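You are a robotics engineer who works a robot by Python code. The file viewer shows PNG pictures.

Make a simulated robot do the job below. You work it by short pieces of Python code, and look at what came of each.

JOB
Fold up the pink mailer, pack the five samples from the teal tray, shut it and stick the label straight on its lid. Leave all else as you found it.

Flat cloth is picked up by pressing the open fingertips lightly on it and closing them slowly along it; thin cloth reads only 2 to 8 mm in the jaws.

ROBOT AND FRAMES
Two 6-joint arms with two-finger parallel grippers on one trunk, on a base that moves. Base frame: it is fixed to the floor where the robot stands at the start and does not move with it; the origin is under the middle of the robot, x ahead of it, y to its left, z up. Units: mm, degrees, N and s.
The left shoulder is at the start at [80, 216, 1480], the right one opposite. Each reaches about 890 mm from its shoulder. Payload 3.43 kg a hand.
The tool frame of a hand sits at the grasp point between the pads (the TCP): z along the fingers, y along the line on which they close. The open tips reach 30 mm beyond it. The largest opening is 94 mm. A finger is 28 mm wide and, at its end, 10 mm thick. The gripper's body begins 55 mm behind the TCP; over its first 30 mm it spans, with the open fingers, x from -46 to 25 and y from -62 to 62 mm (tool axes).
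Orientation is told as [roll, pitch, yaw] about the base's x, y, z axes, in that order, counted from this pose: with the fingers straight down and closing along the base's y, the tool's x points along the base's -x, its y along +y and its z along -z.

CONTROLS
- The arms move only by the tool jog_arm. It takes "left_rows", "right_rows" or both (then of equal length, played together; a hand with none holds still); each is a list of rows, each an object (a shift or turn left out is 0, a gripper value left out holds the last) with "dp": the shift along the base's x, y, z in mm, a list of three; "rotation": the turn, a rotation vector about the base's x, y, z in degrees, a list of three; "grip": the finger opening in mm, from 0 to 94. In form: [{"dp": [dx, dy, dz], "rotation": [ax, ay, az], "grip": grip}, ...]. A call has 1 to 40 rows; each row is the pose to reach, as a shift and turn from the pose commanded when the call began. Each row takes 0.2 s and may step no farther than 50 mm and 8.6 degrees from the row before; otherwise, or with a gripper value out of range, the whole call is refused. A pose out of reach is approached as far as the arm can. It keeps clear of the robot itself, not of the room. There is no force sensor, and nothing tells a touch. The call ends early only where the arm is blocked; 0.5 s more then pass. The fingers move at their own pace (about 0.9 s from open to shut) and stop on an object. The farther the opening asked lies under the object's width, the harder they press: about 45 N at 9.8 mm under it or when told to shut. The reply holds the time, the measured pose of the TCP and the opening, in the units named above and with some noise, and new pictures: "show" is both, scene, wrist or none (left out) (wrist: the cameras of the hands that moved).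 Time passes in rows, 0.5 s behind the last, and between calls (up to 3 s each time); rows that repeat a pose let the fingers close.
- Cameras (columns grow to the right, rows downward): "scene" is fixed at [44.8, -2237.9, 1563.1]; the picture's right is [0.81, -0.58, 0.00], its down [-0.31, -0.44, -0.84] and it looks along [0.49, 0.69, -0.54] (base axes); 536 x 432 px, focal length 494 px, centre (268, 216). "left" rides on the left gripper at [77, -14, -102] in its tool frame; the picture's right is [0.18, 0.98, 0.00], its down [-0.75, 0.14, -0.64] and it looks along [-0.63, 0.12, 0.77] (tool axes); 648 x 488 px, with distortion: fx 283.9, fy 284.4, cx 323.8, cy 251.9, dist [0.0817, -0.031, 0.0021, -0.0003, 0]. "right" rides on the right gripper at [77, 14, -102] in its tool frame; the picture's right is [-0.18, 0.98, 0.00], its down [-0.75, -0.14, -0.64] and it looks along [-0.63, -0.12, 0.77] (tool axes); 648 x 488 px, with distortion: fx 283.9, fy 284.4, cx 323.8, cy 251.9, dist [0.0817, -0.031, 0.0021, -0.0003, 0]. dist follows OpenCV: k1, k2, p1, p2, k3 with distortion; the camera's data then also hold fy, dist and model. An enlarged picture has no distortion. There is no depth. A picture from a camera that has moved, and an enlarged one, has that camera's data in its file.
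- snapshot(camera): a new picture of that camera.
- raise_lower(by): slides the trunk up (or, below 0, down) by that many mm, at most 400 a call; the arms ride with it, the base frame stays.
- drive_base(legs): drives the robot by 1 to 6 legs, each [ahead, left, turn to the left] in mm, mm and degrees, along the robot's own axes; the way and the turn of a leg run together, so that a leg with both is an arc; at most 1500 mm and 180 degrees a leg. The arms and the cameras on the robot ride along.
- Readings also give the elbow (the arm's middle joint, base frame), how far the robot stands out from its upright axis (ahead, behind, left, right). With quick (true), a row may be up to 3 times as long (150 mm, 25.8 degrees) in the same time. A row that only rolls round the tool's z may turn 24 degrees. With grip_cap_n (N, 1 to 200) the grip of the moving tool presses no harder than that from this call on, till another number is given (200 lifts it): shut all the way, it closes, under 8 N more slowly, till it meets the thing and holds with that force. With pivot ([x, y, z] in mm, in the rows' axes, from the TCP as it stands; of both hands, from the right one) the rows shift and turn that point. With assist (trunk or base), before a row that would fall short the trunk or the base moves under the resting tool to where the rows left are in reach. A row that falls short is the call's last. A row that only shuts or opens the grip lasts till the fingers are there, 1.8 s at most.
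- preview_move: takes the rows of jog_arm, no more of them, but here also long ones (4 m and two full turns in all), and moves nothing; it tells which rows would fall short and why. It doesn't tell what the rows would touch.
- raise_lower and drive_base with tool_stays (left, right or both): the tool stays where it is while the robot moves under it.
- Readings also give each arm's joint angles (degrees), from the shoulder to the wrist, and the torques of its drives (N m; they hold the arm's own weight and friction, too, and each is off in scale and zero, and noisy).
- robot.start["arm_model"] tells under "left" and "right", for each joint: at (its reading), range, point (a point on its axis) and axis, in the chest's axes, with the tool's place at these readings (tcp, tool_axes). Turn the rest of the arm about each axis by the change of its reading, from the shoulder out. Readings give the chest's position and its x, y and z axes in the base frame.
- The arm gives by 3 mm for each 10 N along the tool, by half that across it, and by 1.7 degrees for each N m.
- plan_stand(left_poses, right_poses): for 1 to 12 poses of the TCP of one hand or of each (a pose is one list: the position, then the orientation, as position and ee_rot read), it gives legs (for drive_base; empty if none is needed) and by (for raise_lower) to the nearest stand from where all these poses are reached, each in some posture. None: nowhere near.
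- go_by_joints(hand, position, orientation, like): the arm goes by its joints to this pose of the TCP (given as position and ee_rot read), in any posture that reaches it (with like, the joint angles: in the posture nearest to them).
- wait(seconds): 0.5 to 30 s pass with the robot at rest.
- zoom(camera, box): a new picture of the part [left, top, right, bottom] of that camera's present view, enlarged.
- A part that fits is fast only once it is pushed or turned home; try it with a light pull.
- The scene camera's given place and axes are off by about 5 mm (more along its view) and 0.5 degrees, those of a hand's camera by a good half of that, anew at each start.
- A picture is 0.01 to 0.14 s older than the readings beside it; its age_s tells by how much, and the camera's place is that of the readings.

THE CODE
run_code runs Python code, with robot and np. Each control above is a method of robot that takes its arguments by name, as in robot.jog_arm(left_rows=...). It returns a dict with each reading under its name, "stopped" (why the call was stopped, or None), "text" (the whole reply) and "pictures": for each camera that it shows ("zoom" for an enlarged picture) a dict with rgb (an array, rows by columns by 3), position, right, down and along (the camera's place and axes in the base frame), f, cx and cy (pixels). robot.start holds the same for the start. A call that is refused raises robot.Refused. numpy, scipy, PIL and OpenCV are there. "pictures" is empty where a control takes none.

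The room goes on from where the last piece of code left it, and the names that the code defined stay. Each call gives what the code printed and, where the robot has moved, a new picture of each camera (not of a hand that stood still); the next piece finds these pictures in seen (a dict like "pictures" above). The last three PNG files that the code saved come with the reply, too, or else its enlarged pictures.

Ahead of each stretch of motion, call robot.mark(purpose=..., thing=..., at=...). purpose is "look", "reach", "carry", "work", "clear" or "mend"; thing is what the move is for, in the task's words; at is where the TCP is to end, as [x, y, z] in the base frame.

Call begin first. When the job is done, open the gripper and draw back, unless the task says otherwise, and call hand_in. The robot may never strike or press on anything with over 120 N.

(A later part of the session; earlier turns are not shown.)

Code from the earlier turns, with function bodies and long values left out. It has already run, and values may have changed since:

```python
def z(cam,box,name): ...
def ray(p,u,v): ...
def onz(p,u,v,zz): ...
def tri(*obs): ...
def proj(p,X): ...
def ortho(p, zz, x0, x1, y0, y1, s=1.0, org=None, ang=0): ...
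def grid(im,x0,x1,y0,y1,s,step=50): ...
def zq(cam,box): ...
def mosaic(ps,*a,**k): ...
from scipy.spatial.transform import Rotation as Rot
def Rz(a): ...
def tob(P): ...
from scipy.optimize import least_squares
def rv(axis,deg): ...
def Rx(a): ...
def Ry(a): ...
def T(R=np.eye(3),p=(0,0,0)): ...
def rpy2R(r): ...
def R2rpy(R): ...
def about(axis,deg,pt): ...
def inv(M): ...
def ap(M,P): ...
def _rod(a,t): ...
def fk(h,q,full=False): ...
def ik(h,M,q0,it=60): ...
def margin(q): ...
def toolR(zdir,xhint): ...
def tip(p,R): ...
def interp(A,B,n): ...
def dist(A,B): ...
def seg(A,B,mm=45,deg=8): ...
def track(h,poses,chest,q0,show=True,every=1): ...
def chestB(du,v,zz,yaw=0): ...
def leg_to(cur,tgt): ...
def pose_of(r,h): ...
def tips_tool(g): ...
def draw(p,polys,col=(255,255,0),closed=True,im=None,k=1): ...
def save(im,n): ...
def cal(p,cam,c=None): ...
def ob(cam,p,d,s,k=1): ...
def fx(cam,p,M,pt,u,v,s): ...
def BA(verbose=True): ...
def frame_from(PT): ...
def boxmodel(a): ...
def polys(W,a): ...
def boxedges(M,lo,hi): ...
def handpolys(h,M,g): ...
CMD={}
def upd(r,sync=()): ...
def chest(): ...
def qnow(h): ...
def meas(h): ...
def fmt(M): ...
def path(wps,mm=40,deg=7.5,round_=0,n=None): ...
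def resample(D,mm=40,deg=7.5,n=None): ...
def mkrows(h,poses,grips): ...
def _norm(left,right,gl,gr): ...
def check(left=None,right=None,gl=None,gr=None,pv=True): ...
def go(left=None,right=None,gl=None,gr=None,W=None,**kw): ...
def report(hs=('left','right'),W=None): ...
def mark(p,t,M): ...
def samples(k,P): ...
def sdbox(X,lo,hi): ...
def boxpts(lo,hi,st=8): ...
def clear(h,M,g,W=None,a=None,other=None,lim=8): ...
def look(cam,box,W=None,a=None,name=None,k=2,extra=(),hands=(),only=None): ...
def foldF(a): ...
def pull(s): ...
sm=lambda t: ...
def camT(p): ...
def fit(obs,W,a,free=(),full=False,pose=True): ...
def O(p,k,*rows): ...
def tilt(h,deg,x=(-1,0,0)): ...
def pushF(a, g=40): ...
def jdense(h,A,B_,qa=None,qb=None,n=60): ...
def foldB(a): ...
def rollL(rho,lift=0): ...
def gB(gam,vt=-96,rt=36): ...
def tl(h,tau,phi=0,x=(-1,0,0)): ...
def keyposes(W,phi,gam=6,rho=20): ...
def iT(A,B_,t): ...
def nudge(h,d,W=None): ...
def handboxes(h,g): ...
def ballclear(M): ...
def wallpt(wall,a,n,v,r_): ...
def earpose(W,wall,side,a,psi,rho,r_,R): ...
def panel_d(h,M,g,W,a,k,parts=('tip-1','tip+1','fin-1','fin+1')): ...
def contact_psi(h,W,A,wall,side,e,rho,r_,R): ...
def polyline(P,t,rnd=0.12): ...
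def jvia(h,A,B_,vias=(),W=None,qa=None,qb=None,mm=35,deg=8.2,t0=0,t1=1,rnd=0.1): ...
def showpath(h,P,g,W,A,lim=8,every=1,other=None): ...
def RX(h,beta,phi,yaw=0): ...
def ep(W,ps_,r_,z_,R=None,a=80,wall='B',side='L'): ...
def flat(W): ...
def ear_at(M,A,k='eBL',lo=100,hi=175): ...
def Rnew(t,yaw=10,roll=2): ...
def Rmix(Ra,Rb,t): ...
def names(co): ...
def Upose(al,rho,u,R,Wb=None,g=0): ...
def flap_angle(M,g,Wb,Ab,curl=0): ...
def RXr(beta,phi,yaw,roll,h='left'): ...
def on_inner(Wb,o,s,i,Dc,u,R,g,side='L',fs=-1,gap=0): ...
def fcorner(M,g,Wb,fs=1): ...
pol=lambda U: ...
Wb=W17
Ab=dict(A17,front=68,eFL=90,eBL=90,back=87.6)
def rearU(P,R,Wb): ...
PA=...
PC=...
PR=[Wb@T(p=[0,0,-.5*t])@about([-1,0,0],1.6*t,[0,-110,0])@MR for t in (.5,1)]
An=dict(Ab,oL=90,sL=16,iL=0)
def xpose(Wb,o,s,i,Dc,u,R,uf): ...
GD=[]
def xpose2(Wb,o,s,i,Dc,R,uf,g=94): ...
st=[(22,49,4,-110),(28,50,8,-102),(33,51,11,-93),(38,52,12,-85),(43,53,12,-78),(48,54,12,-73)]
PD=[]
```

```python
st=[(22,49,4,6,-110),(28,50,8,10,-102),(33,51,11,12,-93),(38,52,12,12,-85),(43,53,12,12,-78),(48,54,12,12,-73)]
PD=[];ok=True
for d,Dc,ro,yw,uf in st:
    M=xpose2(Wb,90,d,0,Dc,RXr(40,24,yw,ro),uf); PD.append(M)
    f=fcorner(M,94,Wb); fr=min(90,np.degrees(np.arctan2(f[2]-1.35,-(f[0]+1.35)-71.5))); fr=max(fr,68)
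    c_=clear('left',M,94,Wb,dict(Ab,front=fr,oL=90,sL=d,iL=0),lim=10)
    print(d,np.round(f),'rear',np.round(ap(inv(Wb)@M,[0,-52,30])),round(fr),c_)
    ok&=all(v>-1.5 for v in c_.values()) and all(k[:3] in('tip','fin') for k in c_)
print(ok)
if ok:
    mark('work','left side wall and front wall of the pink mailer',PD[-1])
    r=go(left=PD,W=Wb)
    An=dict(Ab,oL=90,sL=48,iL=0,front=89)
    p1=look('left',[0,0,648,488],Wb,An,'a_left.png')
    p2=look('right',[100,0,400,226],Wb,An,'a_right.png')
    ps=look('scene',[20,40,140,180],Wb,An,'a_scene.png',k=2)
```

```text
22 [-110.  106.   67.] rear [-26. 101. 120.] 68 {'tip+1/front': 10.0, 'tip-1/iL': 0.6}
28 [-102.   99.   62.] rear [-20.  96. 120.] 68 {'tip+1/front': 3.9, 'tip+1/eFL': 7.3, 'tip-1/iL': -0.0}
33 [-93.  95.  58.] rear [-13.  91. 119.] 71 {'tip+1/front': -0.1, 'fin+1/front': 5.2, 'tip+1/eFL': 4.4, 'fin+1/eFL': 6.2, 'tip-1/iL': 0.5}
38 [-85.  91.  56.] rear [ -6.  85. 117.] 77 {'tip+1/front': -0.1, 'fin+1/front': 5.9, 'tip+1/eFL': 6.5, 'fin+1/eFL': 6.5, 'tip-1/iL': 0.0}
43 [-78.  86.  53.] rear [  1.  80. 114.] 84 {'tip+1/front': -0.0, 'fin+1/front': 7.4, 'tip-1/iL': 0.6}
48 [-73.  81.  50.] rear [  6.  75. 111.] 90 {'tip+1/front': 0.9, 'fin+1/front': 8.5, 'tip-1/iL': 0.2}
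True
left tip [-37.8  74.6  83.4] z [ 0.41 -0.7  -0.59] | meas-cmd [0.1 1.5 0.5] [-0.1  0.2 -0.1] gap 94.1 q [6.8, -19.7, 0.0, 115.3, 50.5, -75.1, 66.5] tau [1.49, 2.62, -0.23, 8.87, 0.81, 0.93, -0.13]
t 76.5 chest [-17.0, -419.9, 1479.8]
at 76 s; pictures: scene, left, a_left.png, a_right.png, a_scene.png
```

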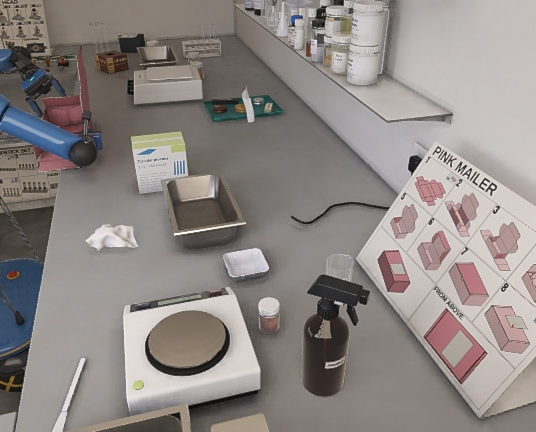

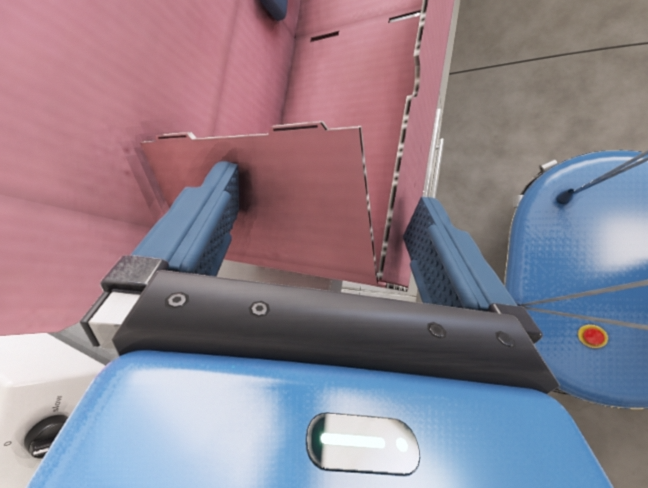

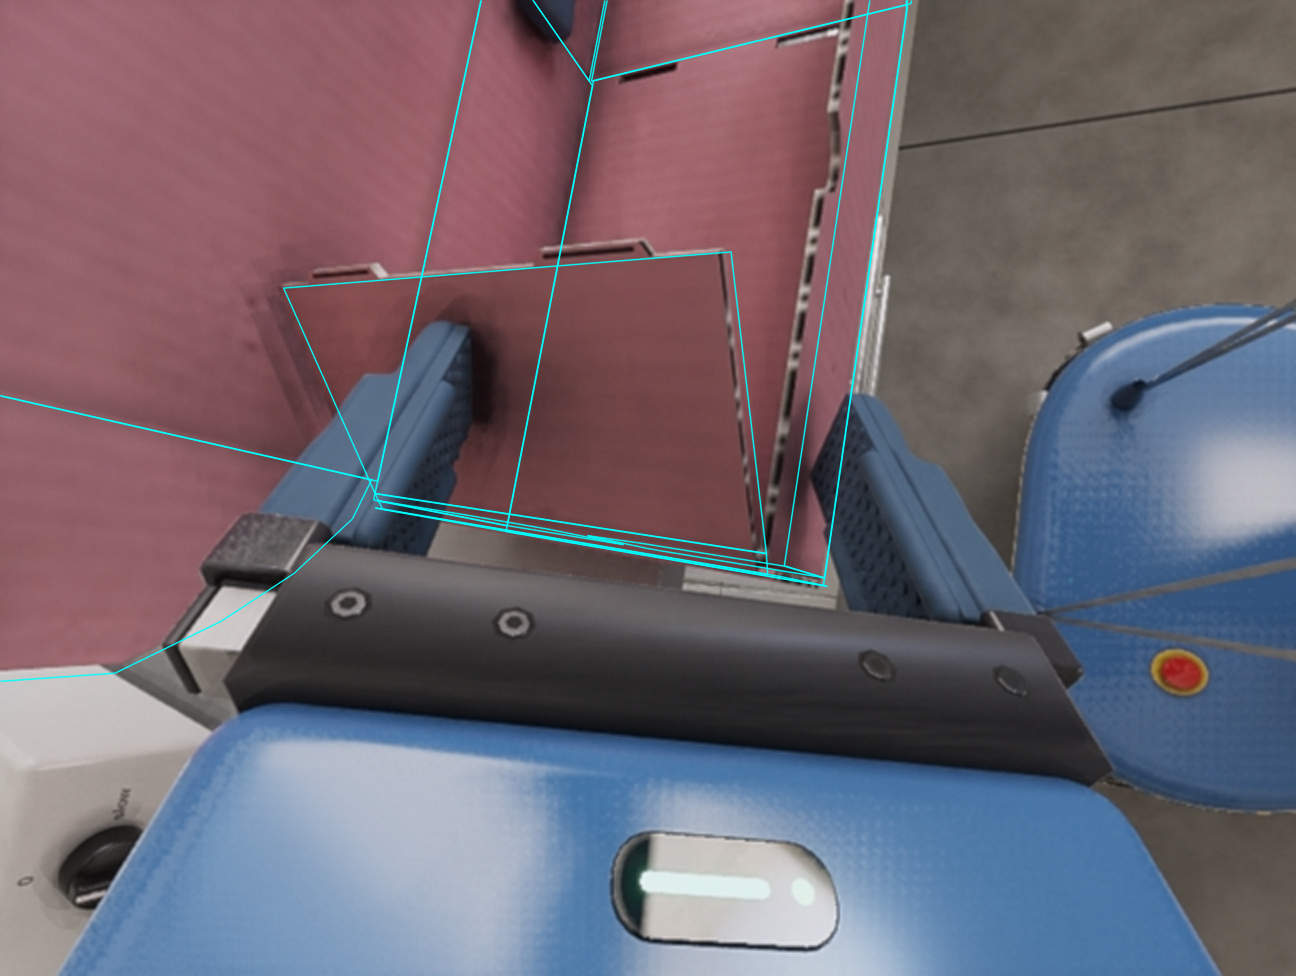

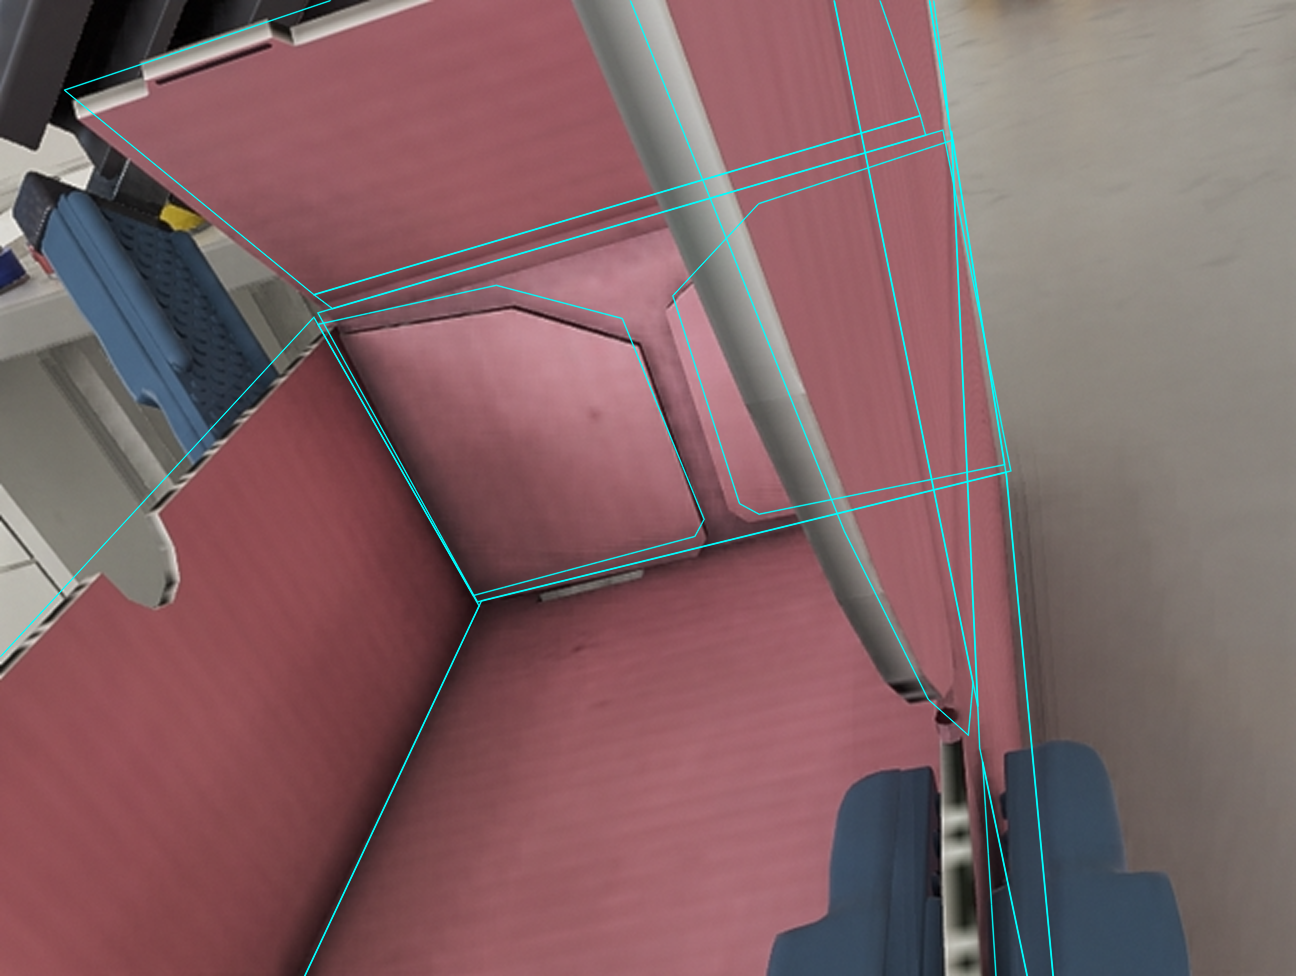

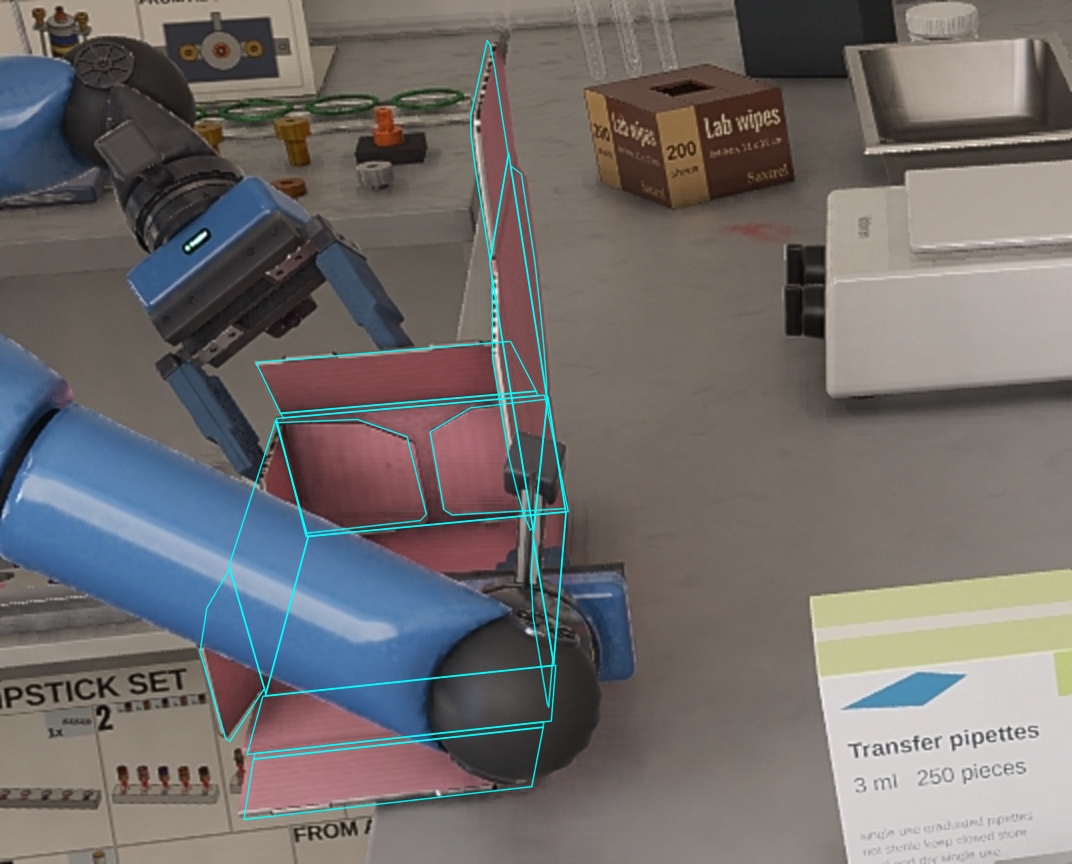

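```python
def fsupport(M,g,Wb):
    P=ap(inv(Wb)@M,np.array([[x,g/2,z_] for x in(-13,13) for z_ in np.linspace(-50,29,80)]))
    P=P[(P[:,2]<72)&(P[:,2]>0)&(P[:,1]<111)]
    return P[np.argmax(P[:,0])]
def xpose3(Wb,o,s,i,Dc,R,g=94):
    M=on_inner(Wb,o,s,i,Dc,0,R,g); f=fsupport(M,g,Wb)
    return on_inner(Wb,o,s,i,Dc,-73.2-2.3*f[2]/50-f[0],R,g)
PE=[];ds=(56,66,78,90,100,110,120,130,138)
for d in ds:
    t=np.interp(d,[48,120],[0,1])
    R_=RXr(np.interp(d,[48,100,138],[40,44,60]),24-12*t,12-8*t,12-16*t)
    s=min(d,85); M=xpose3(Wb,90,s,d-s,np.interp(d,[48,75,90,120,138],[54,59,62,67,68]),R_); PE.append(M)
    c_=clear('left',M,94,Wb,dict(Ab,front=88,oL=90,sL=s,iL=d-s),lim=12)
    print(d,np.round(fsupport(M,94,Wb)),'rear',np.round(ap(inv(Wb)@M,[0,-52,30])),c_)
check(left=PE)
```

```text
56 [-75.  75.  50.] rear [  6.  70. 107.] {'tip+1/front': 0.9, 'fin+1/front': 8.4, 'tip-1/iL': -0.4}
66 [-75.  67.  50.] rear [  9.  64. 102.] {'tip+1/front': 1.7, 'fin+1/front': 8.1, 'tip-1/iL': 1.1}
78 [-75.  59.  48.] rear [13. 57. 94.] {'tip+1/front': 0.7, 'fin+1/front': 7.3, 'tip-1/iL': 0.2}
90 [-75.  52.  44.] rear [16. 51. 85.] {'tip+1/front': 1.4, 'fin+1/front': 6.7, 'tip-1/iL': 0.3}
100 [-75.  48.  41.] rear [18. 48. 76.] {'tip+1/front': 1.0, 'fin+1/front': 6.2, 'tip-1/iL': -0.4, 'fin-1/iL': 11.5, 'tip+1/iL': 11.8}
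110 [-75.  46.  37.] rear [21. 46. 66.] {'tip+1/front': 0.7, 'fin+1/front': 5.2, 'tip-1/iL': 0.8, 'fin-1/iL': 9.7, 'tip+1/iL': 9.6}
120 [-75.  46.  32.] rear [22. 47. 55.] {'tip+1/front': 0.2, 'fin+1/front': 4.1, 'tip-1/iL': -0.0, 'fin-1/iL': 8.1, 'tip+1/iL': 8.4, 'fin+1/iL': 11.1}
130 [-75.  27.  36.] rear [22. 50. 45.] {'tip+1/front': 1.0, 'fin+1/front': 4.7, 'tip-1/iL': 0.4, 'fin-1/iL': 6.3, 'tip+1/iL': 9.4}
138 [-74.  31.  27.] rear [22. 54. 37.] {'tip+1/floor': 10.9, 'tip+1/front': 0.5, 'fin+1/front': 4.7, 'rail/front': 9.2, 'rail/eFL': 11.1, 'rail/oL': 10.9, 'fin-1/sL': 11.9, 'rail/sL': 9.4, 'tip-1/iL': 0.1, 'fin-1/iL': 4.6, 'tip+1/iL': 9.8, 'rail/iL': 9.4}
left 9 rows; margin 32 maxstep [3. 2. 2. 5. 1. 6.] err 0.0 end [-10. -11. 109.  27. -81. 104.]
every row is in reach
at 76 s; pictures: scene
```

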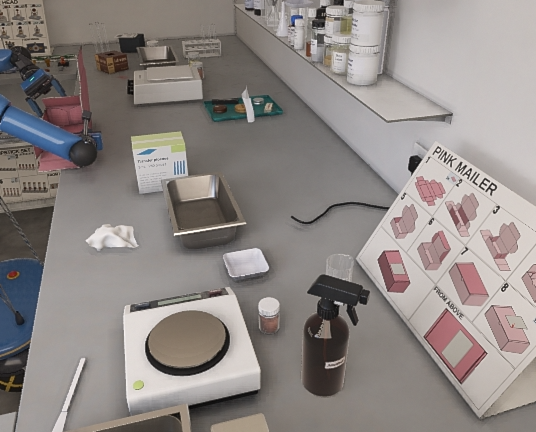

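```python
mark('work','left side wall of the pink mailer',PE[6])
r=go(left=PE[:7],W=Wb)
An=dict(Ab,oL=90,sL=85,iL=35,front=88)
p1=look('left',[0,0,648,488],Wb,An,'a_left.png')
p2=look('right',[100,0,400,226],Wb,An,'a_right.png')
ps=look('scene',[20,60,120,170],Wb,An,'a_scene.png',k=2)
```

```text
left tip [-27.8  39.5  48. ] z [ 0.21 -0.6  -0.77] | meas-cmd [ 0.6 -1.   1.5] [-0.  -0.4 -0.1] gap 94.1 q [-6.0, -10.8, 0.0, 109.3, 35.7, -81.5, 98.9] tau [3.38, 5.02, -0.12, 6.8, 0.11, 0.62, -0.22]
t 78.3 chest [-16.6, -419.9, 1480.1]
at 78 s; pictures: scene, left, a_left.png, a_right.png, a_scene.png
```

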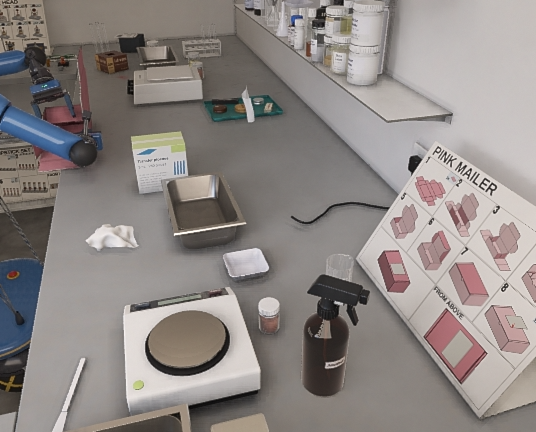

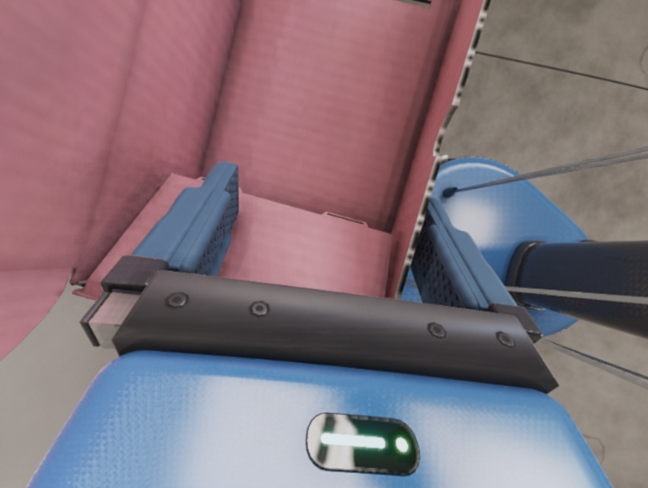

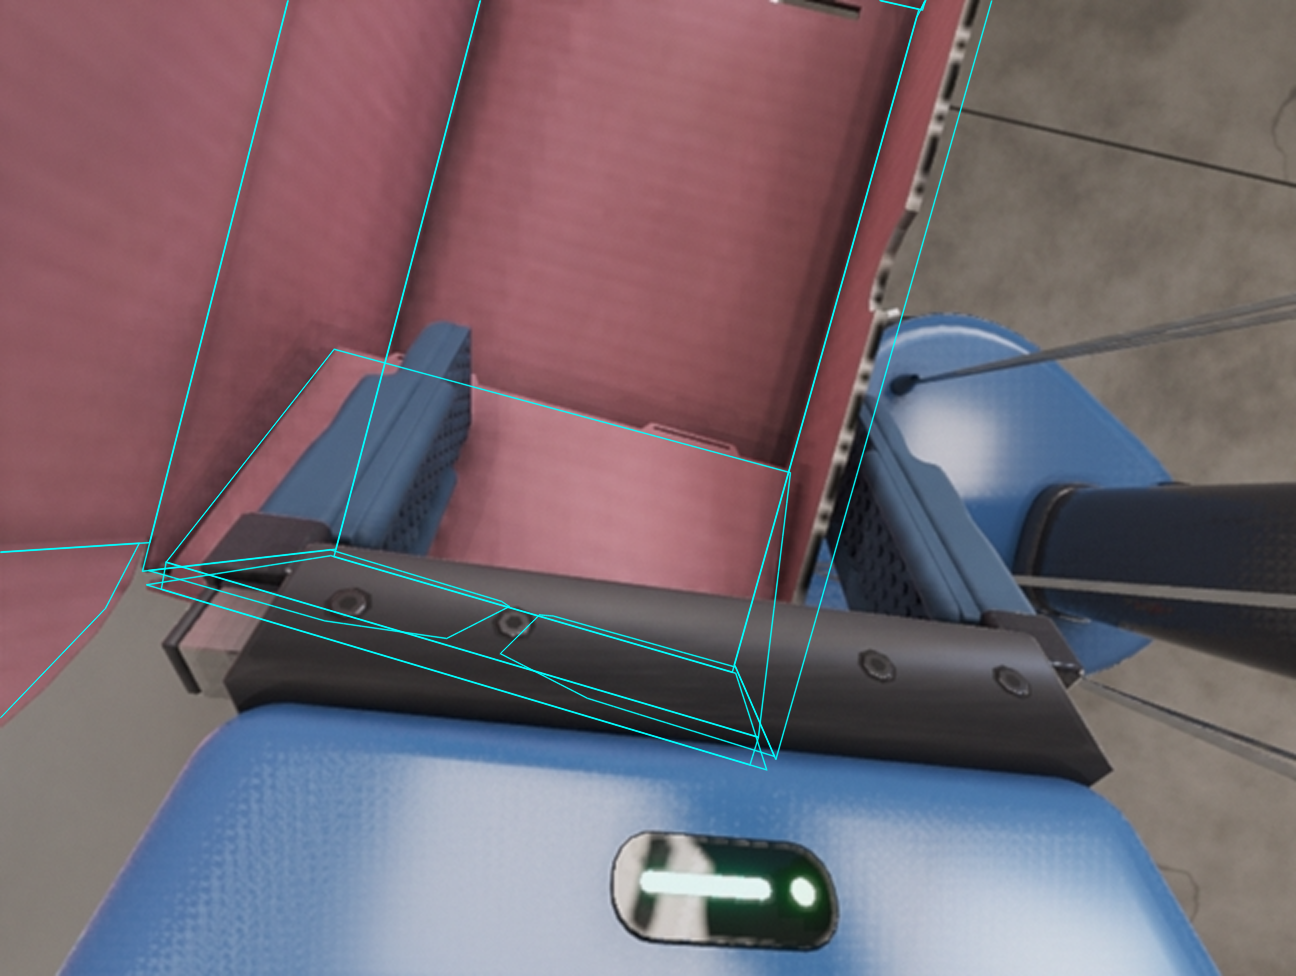

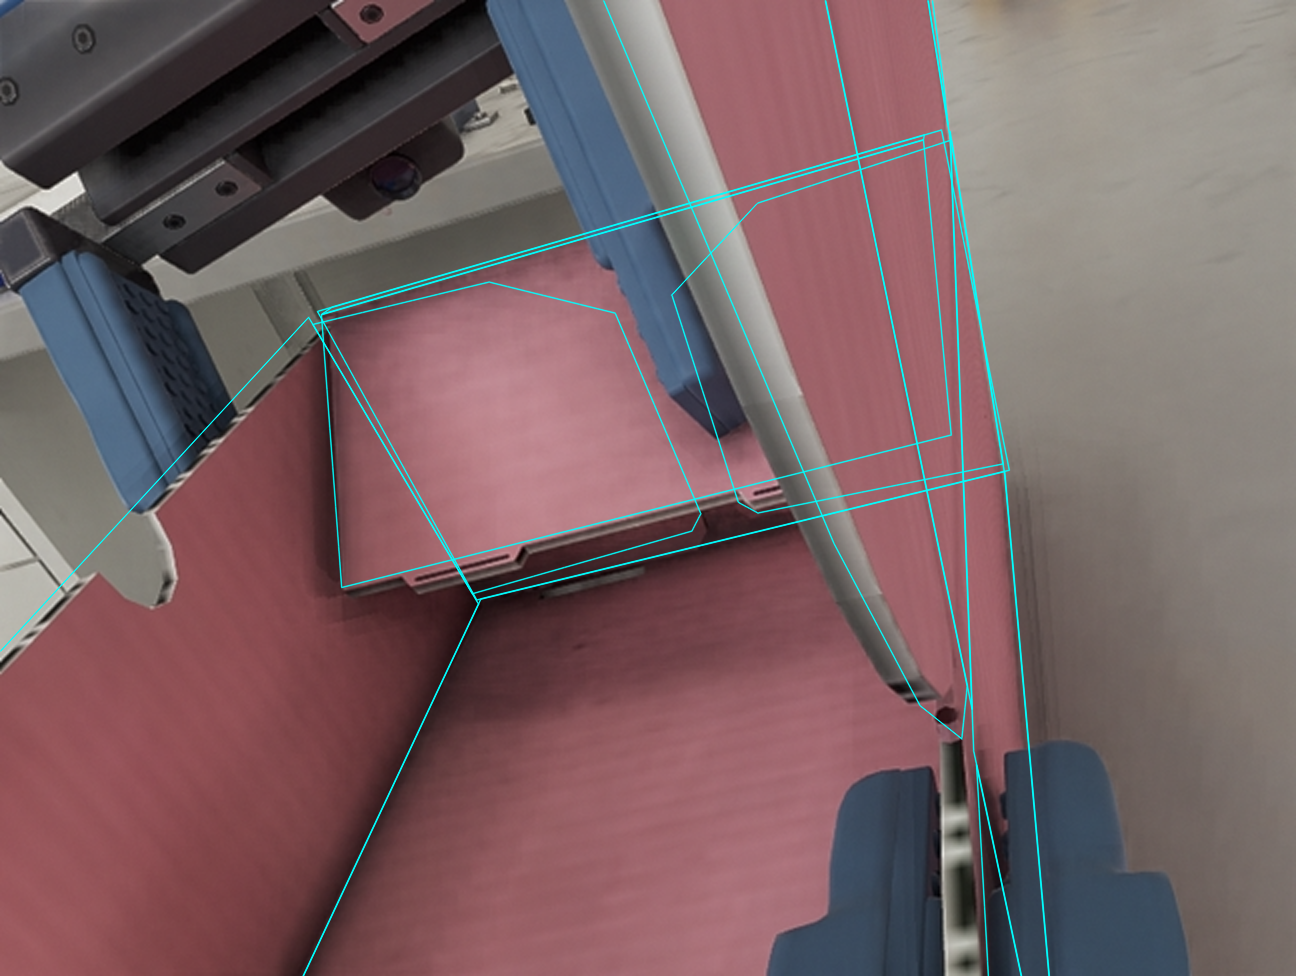

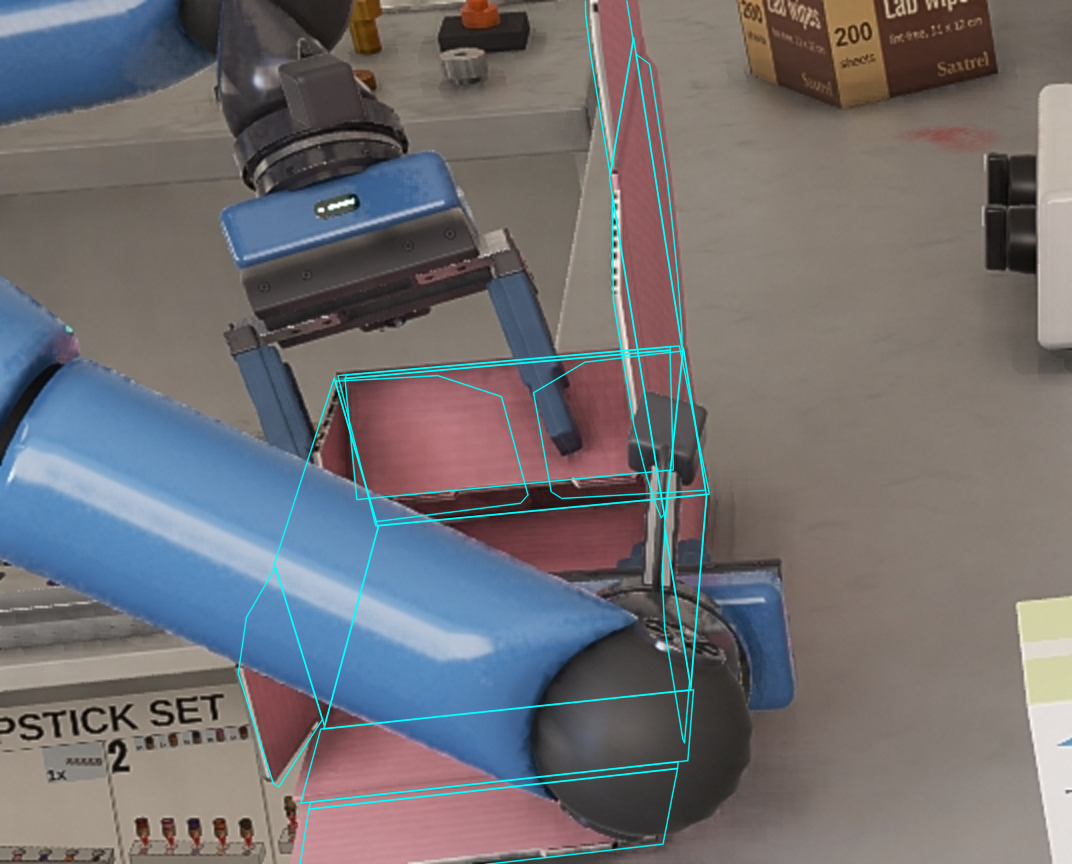

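```python
RX90=RX('left',90,0,0)
def Rs(tau,phi,psi): return Rx(-tau)@Ry(-phi)@Rz(psi)@RX90
Rc=(inv(Wb)@CMD['left'])[:3,:3]
s_=least_squares(lambda x:Rot.from_matrix(Rs(*x)@Rc.T).as_rotvec(),[38,12,8]); print(s_.x)
st=[(127,68,19,31,12,8),(134,68,12,24,11,4),(140,68,4,18,10,-1),(145,68,-4,12,9,-6.5),(149,68,-9,7,8,-13),(151,68,-11,3,8,-20),(152,68,-11,0,8,-27.5)]
st+=[(152+2*t,68-4*t,-11+8*t,0,8,-27.5-62.5*t) for t in np.arange(1,9)/8]
PF=[]
for d,Dc,u,tau,phi,psi in st:
    M=on_inner(Wb,90,90,d-90,Dc,u,Rs(tau,phi,psi),94); PF.append(M)
    print(round(d),'rear',np.round(ap(inv(Wb)@M,[0,-52,30])),'front',np.round(ap(inv(Wb)@M,[0,52,30])),clear('left',M,94,Wb,dict(Ab,front=86,oL=90,sL=90,iL=d-90),lim=9))
print([round(dist(a_,b_)[1],1) for a_,b_ in zip([CMD['left']]+PF,PF)])
check(left=PF)
```

```text
[37.6  11.94 -0.17]
127 rear [19. 49. 47.] front [-82.  25.  36.] {'tip+1/front': 0.2, 'fin+1/front': 2.6, 'tip-1/iL': -0.1, 'fin-1/iL': 7.5}
134 rear [12. 52. 40.] front [-90.  38.  25.] {'tip-1/iL': -0.2, 'fin-1/iL': 7.9}
140 rear [ 4. 56. 34.] front [-98.  52.  17.] {'tip-1/iL': 0.3, 'fin-1/iL': 8.0}
145 rear [-4. 59. 30.] front [-106.   68.   12.] {'tip-1/iL': 0.4, 'fin-1/iL': 8.3}
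149 rear [-9. 62. 27.] front [-109.   84.   10.] {'tip-1/iL': 0.0, 'fin-1/iL': 8.4}
151 rear [-11.  64.  25.] front [-108.   99.   10.] {'tip-1/iL': 0.0, 'fin-1/iL': 8.9}
152 rear [-11.  66.  24.] front [-102.  114.   12.] {'tip-1/iL': -0.4}
152 rear [-10.  67.  24.] front [-94. 127.  13.] {'tip-1/iL': 0.6}
152 rear [-9. 68. 24.] front [-84. 139.  14.] {'tip-1/iL': 0.3}
153 rear [-8. 69. 24.] front [-73. 150.  15.] {'tip-1/iL': 0.8}
153 rear [-7. 70. 24.] front [-60. 159.  17.] {'tip-1/iL': 0.6}
153 rear [-6. 72. 24.] front [-47. 167.  18.] {'tip-1/iL': 0.7}
154 rear [-5. 73. 23.] front [-33. 174.  20.] {'tip-1/iL': 0.5}
154 rear [-4. 75. 23.] front [-18. 178.  21.] {'tip-1/iL': 0.1}
154 rear [-3. 76. 23.] front [ -3. 180.  23.] {'tip-1/iL': 0.4}
[np.float64(9.4), np.float64(8.8), np.float64(8.5), np.float64(8.8), np.float64(8.8), np.float64(8.5), np.float64(8.5), np.float64(7.8), np.float64(7.8), np.float64(7.8), np.float64(7.8), np.float64(7.8), np.float64(7.8), np.float64(7.8), np.float64(7.8)]
left 15 rows; margin 19 maxstep [ 5.  1.  1.  8.  3. 13.] err 0.0 end [-14.  -3. 106.  -2. -96.  13.]
every row is in reach
at 78 s; pictures: scene
```

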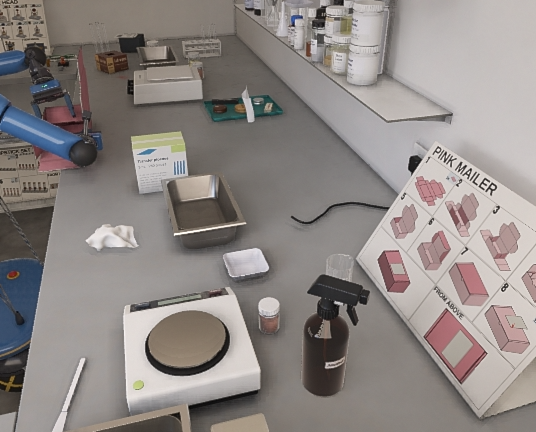

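```python
st=[(126,68,18,31,12,-1),(133,68,11,24,11,-4),(139,68,3,18,10,-8),(144,68,-5,12,9,-13),(148,68,-10,7,8,-19),(151,68,-12,3,8,-26),(152,68,-12,0,8,-33)]
st+=[(152+3*t,68-3*t,-12+9*t,0,8,-33-57*t) for t in np.arange(1,8)/7]
gexp=[94]*11+[85,72,58]; gcmd=[94]*10+[80,66,58,58]
PF=[];ok=True
for (d,Dc,u,tau,phi,psi),g in zip(st,gexp):
    M=on_inner(Wb,90,90,d-90,Dc,u,Rs(tau,phi,psi),g); PF.append(M)
    c_=clear('left',M,g,Wb,dict(Ab,front=86,oL=90,sL=90,iL=d-90),lim=9)
    print(round(d),'rear',np.round(ap(inv(Wb)@M,[0,-g/2-5,30])),'front',np.round(ap(inv(Wb)@M,[0,g/2+5,30])),c_)
    ok&=all(v>-1.5 for v in c_.values())
an=[round(dist(a_,b_)[1],1) for a_,b_ in zip([CMD['left']]+PF,PF)]; print(an,ok)
if ok and max(an)<8.55:
    mark('work','left side wall of the pink mailer',PF[-1])
    r=go(left=PF,gl=gcmd,W=Wb)
    An=dict(Ab,oL=90,sL=90,iL=65,front=87)
    p1=look('left',[0,0,648,488],Wb,An,'a_left.png')
    p2=look('right',[100,0,400,226],Wb,An,'a_right.png')
    ps=look('scene',[20,60,120,170],Wb,An,'a_scene.png',k=2)
```

```text
126 rear [18. 48. 48.] front [-84.  39.  28.] {'tip+1/front': 3.9, 'fin+1/front': 7.2, 'tip-1/iL': 0.3, 'fin-1/iL': 8.4}
133 rear [11. 52. 41.] front [-91.  50.  20.] {'tip-1/iL': 0.3, 'fin-1/iL': 8.3}
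139 rear [ 3. 55. 35.] front [-98.  63.  14.] {'tip-1/iL': 0.1, 'fin-1/iL': 8.1}
144 rear [-5. 59. 31.] front [-105.   78.   11.] {'tip-1/iL': 0.3, 'fin-1/iL': 8.4}
148 rear [-10.  62.  28.] front [-107.   94.   10.] {'tip-1/iL': -0.2, 'fin-1/iL': 8.6}
151 rear [-12.  65.  25.] front [-105.  109.   10.] {'tip-1/iL': -0.1, 'fin-1/iL': 8.9}
152 rear [-12.  66.  24.] front [-98. 123.  12.] {'tip-1/iL': -0.3}
152 rear [-11.  67.  24.] front [-88. 136.  13.] {'tip-1/iL': 0.2}
153 rear [-9. 68. 24.] front [-77. 147.  14.] {'tip-1/iL': 0.4}
153 rear [-8. 70. 23.] front [-64. 158.  16.] {'tip-1/iL': 0.0}
154 rear [-7. 72. 23.] front [-49. 166.  17.] {'tip-1/iL': 0.3}
154 rear [-6. 73. 22.] front [-32. 165.  19.] {'tip-1/iL': -0.1}
155 rear [-4. 75. 22.] front [-16. 157.  20.] {'tip-1/iL': -0.2, 'fin-1/iL': 9.0}
155 rear [-3. 76. 22.] front [ -3. 144.  22.] {'tip-1/iL': 0.9, 'fin-1/iL': 9.0}
[np.float64(6.8), np.float64(8.2), np.float64(7.9), np.float64(8.5), np.float64(8.4), np.float64(8.5), np.float64(8.0), np.float64(8.1), np.float64(8.1), np.float64(8.1), np.float64(8.1), np.float64(8.1), np.float64(8.1), np.float64(8.1)] True
left tip [ -2.7 110.5  22.6] z [ 0.14 -0.01 -0.99] | meas-cmd [0.4 0.7 0.6] [-0.4  0.2  0. ] gap 58.1 q [-17.0, -1.7, 0.0, 105.1, -1.8, -95.8, 16.0] tau [1.64, 5.17, 0.07, 7.76, -0.25, 0.18, -0.24]
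t 82.3 chest [-15.6, -419.9, 1479.6]
at 82 s; pictures: scene, left, a_left.png, a_right.png, a_scene.png
```

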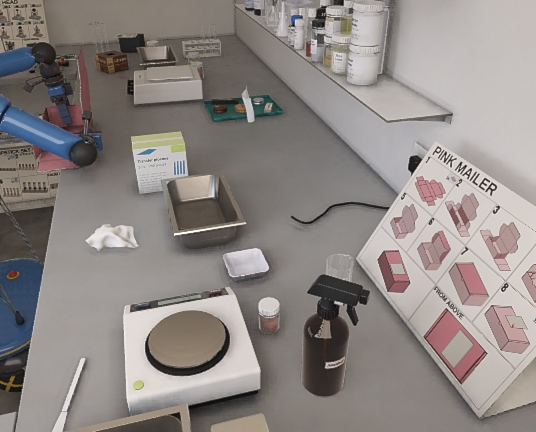

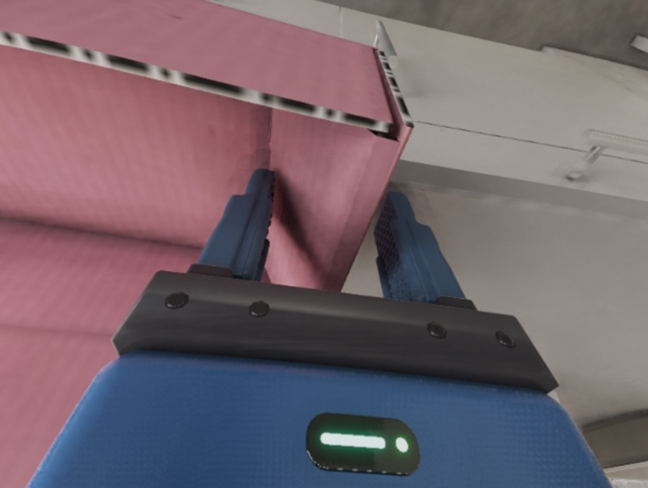

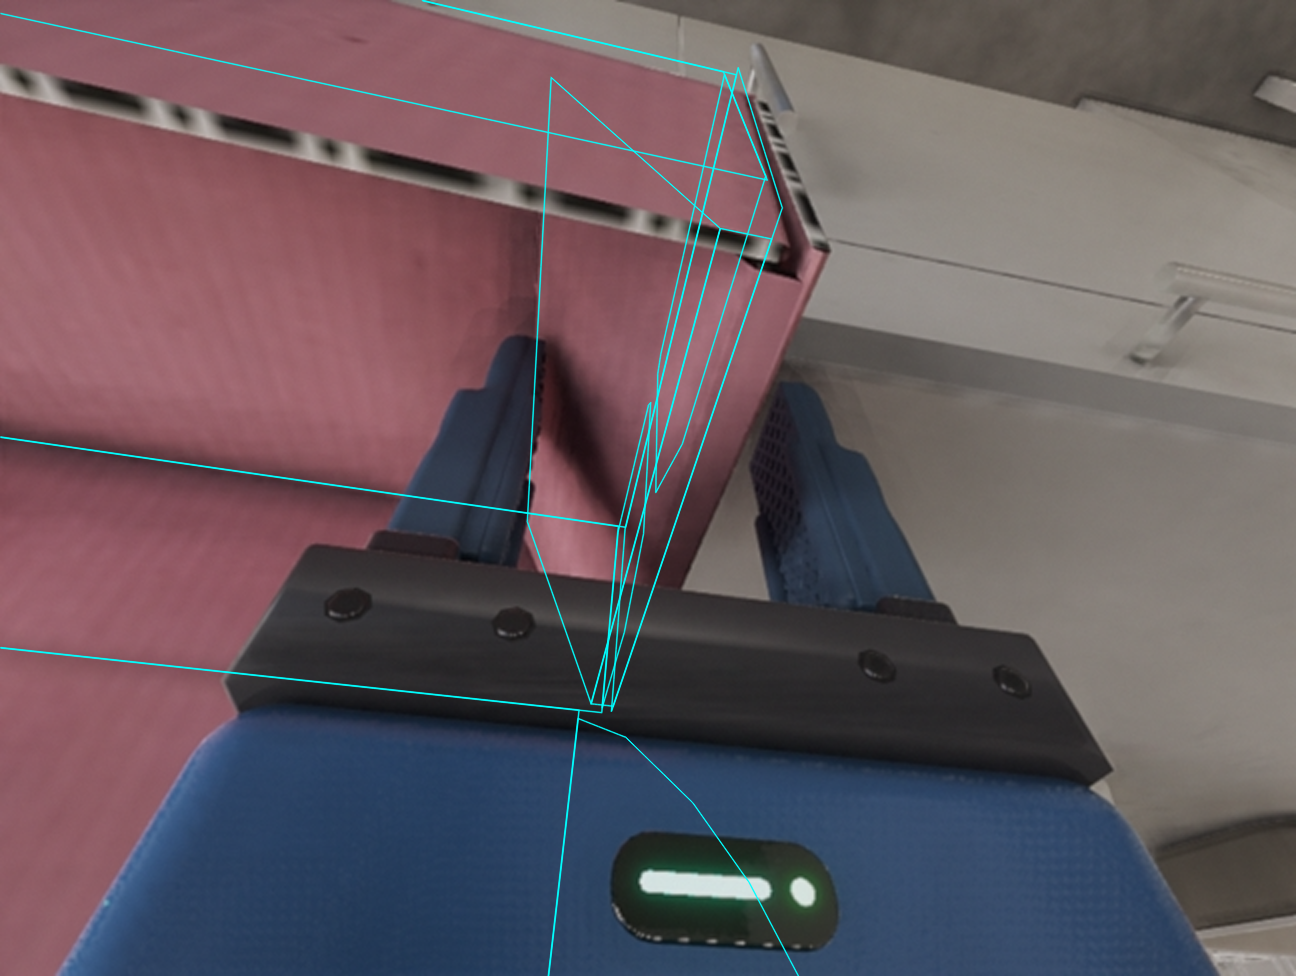

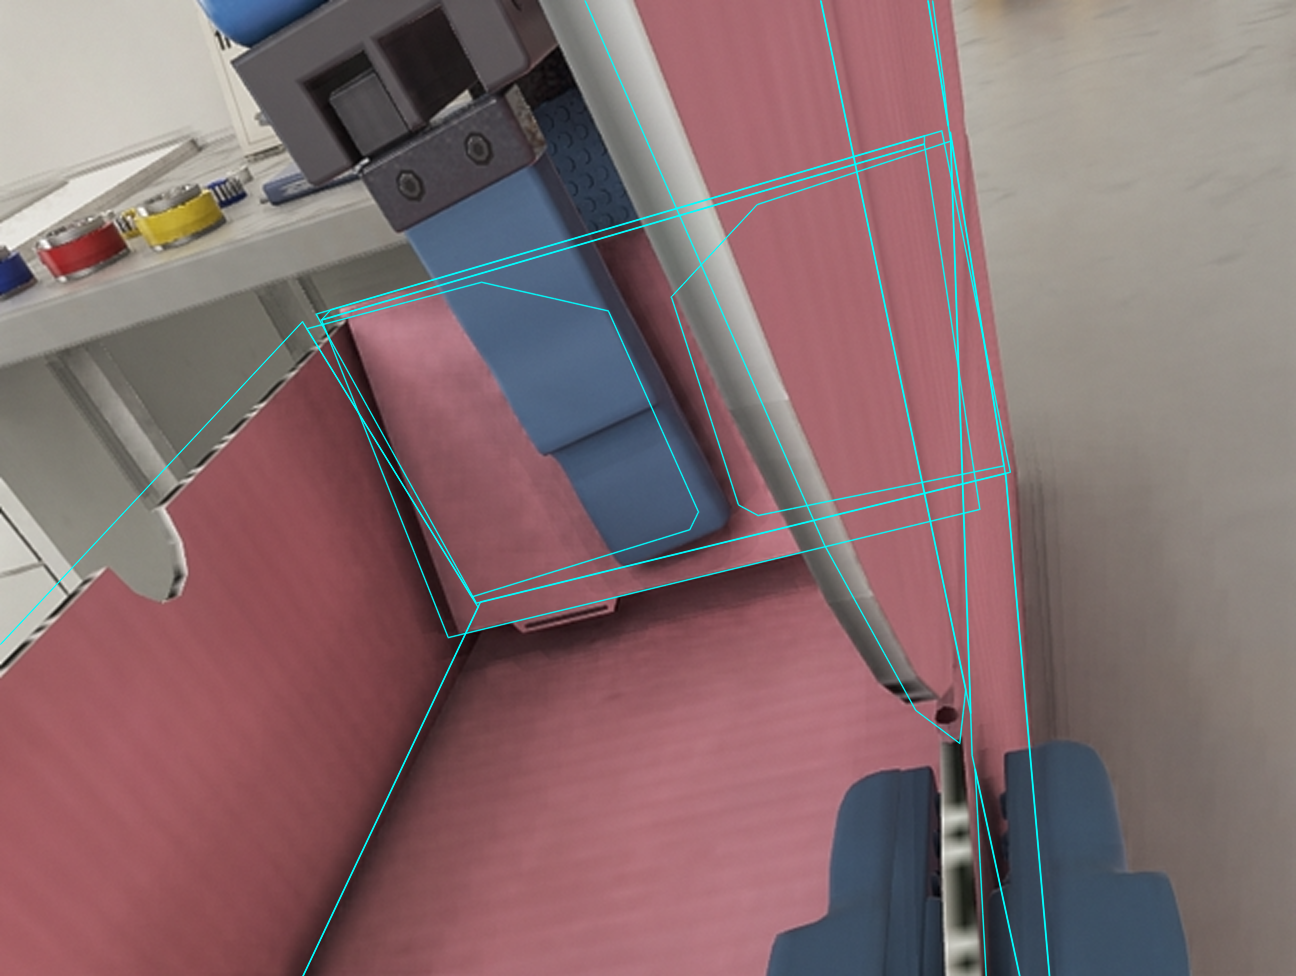

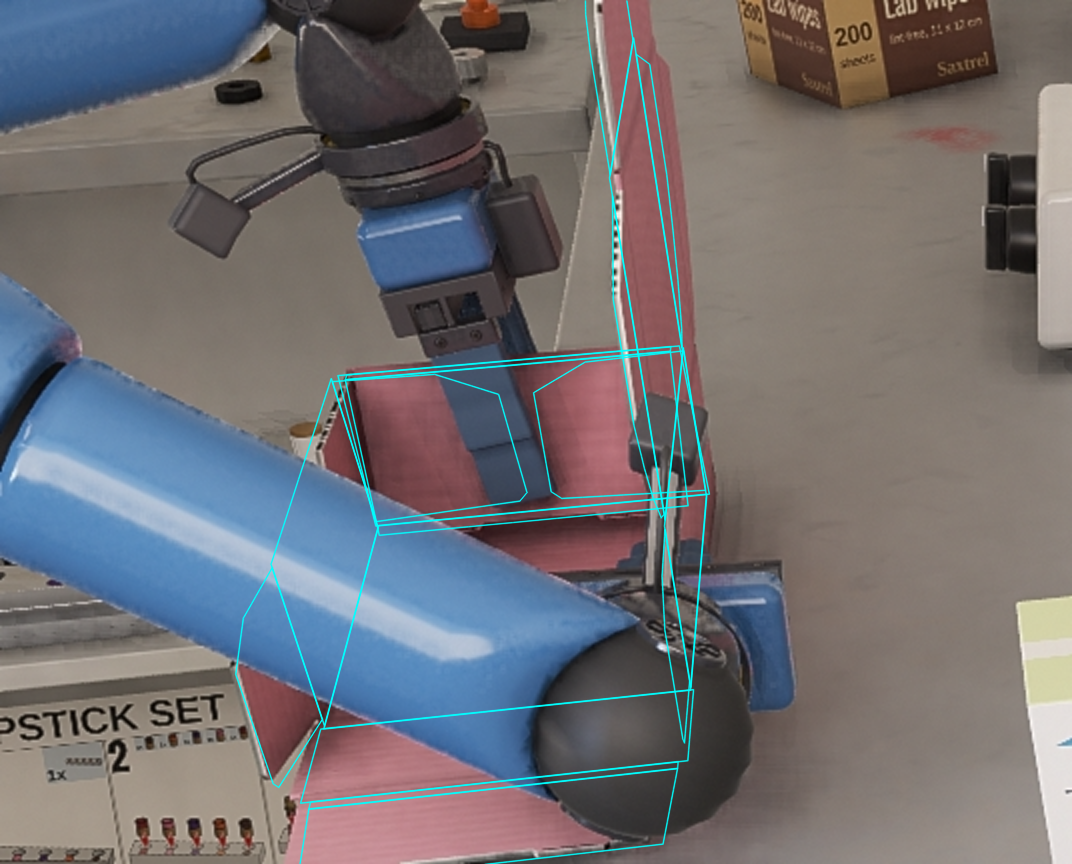

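```python
Ms=Wb@tip([-1,111.5,17],Rz(-1)@Rs(0,8,-90))
mark('work','left side wall of the pink mailer',Ms)
r=go(left=[Ms,Ms,Ms,Ms],gl=[30,0,0,0],W=Wb,grip_cap_n=35)
r=robot.wait(seconds=0.5); upd(r); report(W=Wb)
An=dict(Ab,oL=90,sL=90,iL=90,front=88)
p1=look('left',[0,0,648,488],Wb,An,'a_left.png')
p2=look('right',[170,70,320,183],None,An,'a_right.png')
ps=look('scene',[20,60,120,170],Wb,An,'a_scene.png',k=2)
```

```text
left tip [  0.  111.1  18.4] z [ 0.14 -0.02 -0.99] | meas-cmd [1.  0.  1.4] [-0.8 -0.1 -0.3] gap 15.1 q [-16.4, -1.9, 0.0, 104.6, -1.2, -94.6, 14.1] tau [2.06, 5.3, -0.14, 5.1, -0.06, -0.08, -0.23]
t 85.0 chest [-15.7, -419.8, 1479.6]
left tip [  0.  111.1  18.4] z [ 0.14 -0.02 -0.99] | meas-cmd [1.  0.  1.4] [-0.8 -0.1 -0.3] gap 15.1 q [-16.4, -1.9, 0.0, 104.6, -1.2, -94.6, 14.1] tau [1.91, 4.5, 0.6, 4.56, -0.13, -0.07, -0.28]
right tip [ 71.8 -96.8  47.7] z [-0.02  0.99 -0.14] | meas-cmd [-0.7  1.8  2. ] [ 1.8  0.7 -0.2] gap 6.4 q [14.7, 25.7, 0.0, 34.3, 75.5, -98.7, 60.9] tau [1.62, 13.55, -0.88, 6.18, 0.4, 0.1, -0.13]
t 85.5 chest [-15.7, -419.7, 1479.6]
at 86 s; pictures: scene, left, a_left.png, a_right.png, a_scene.png
```

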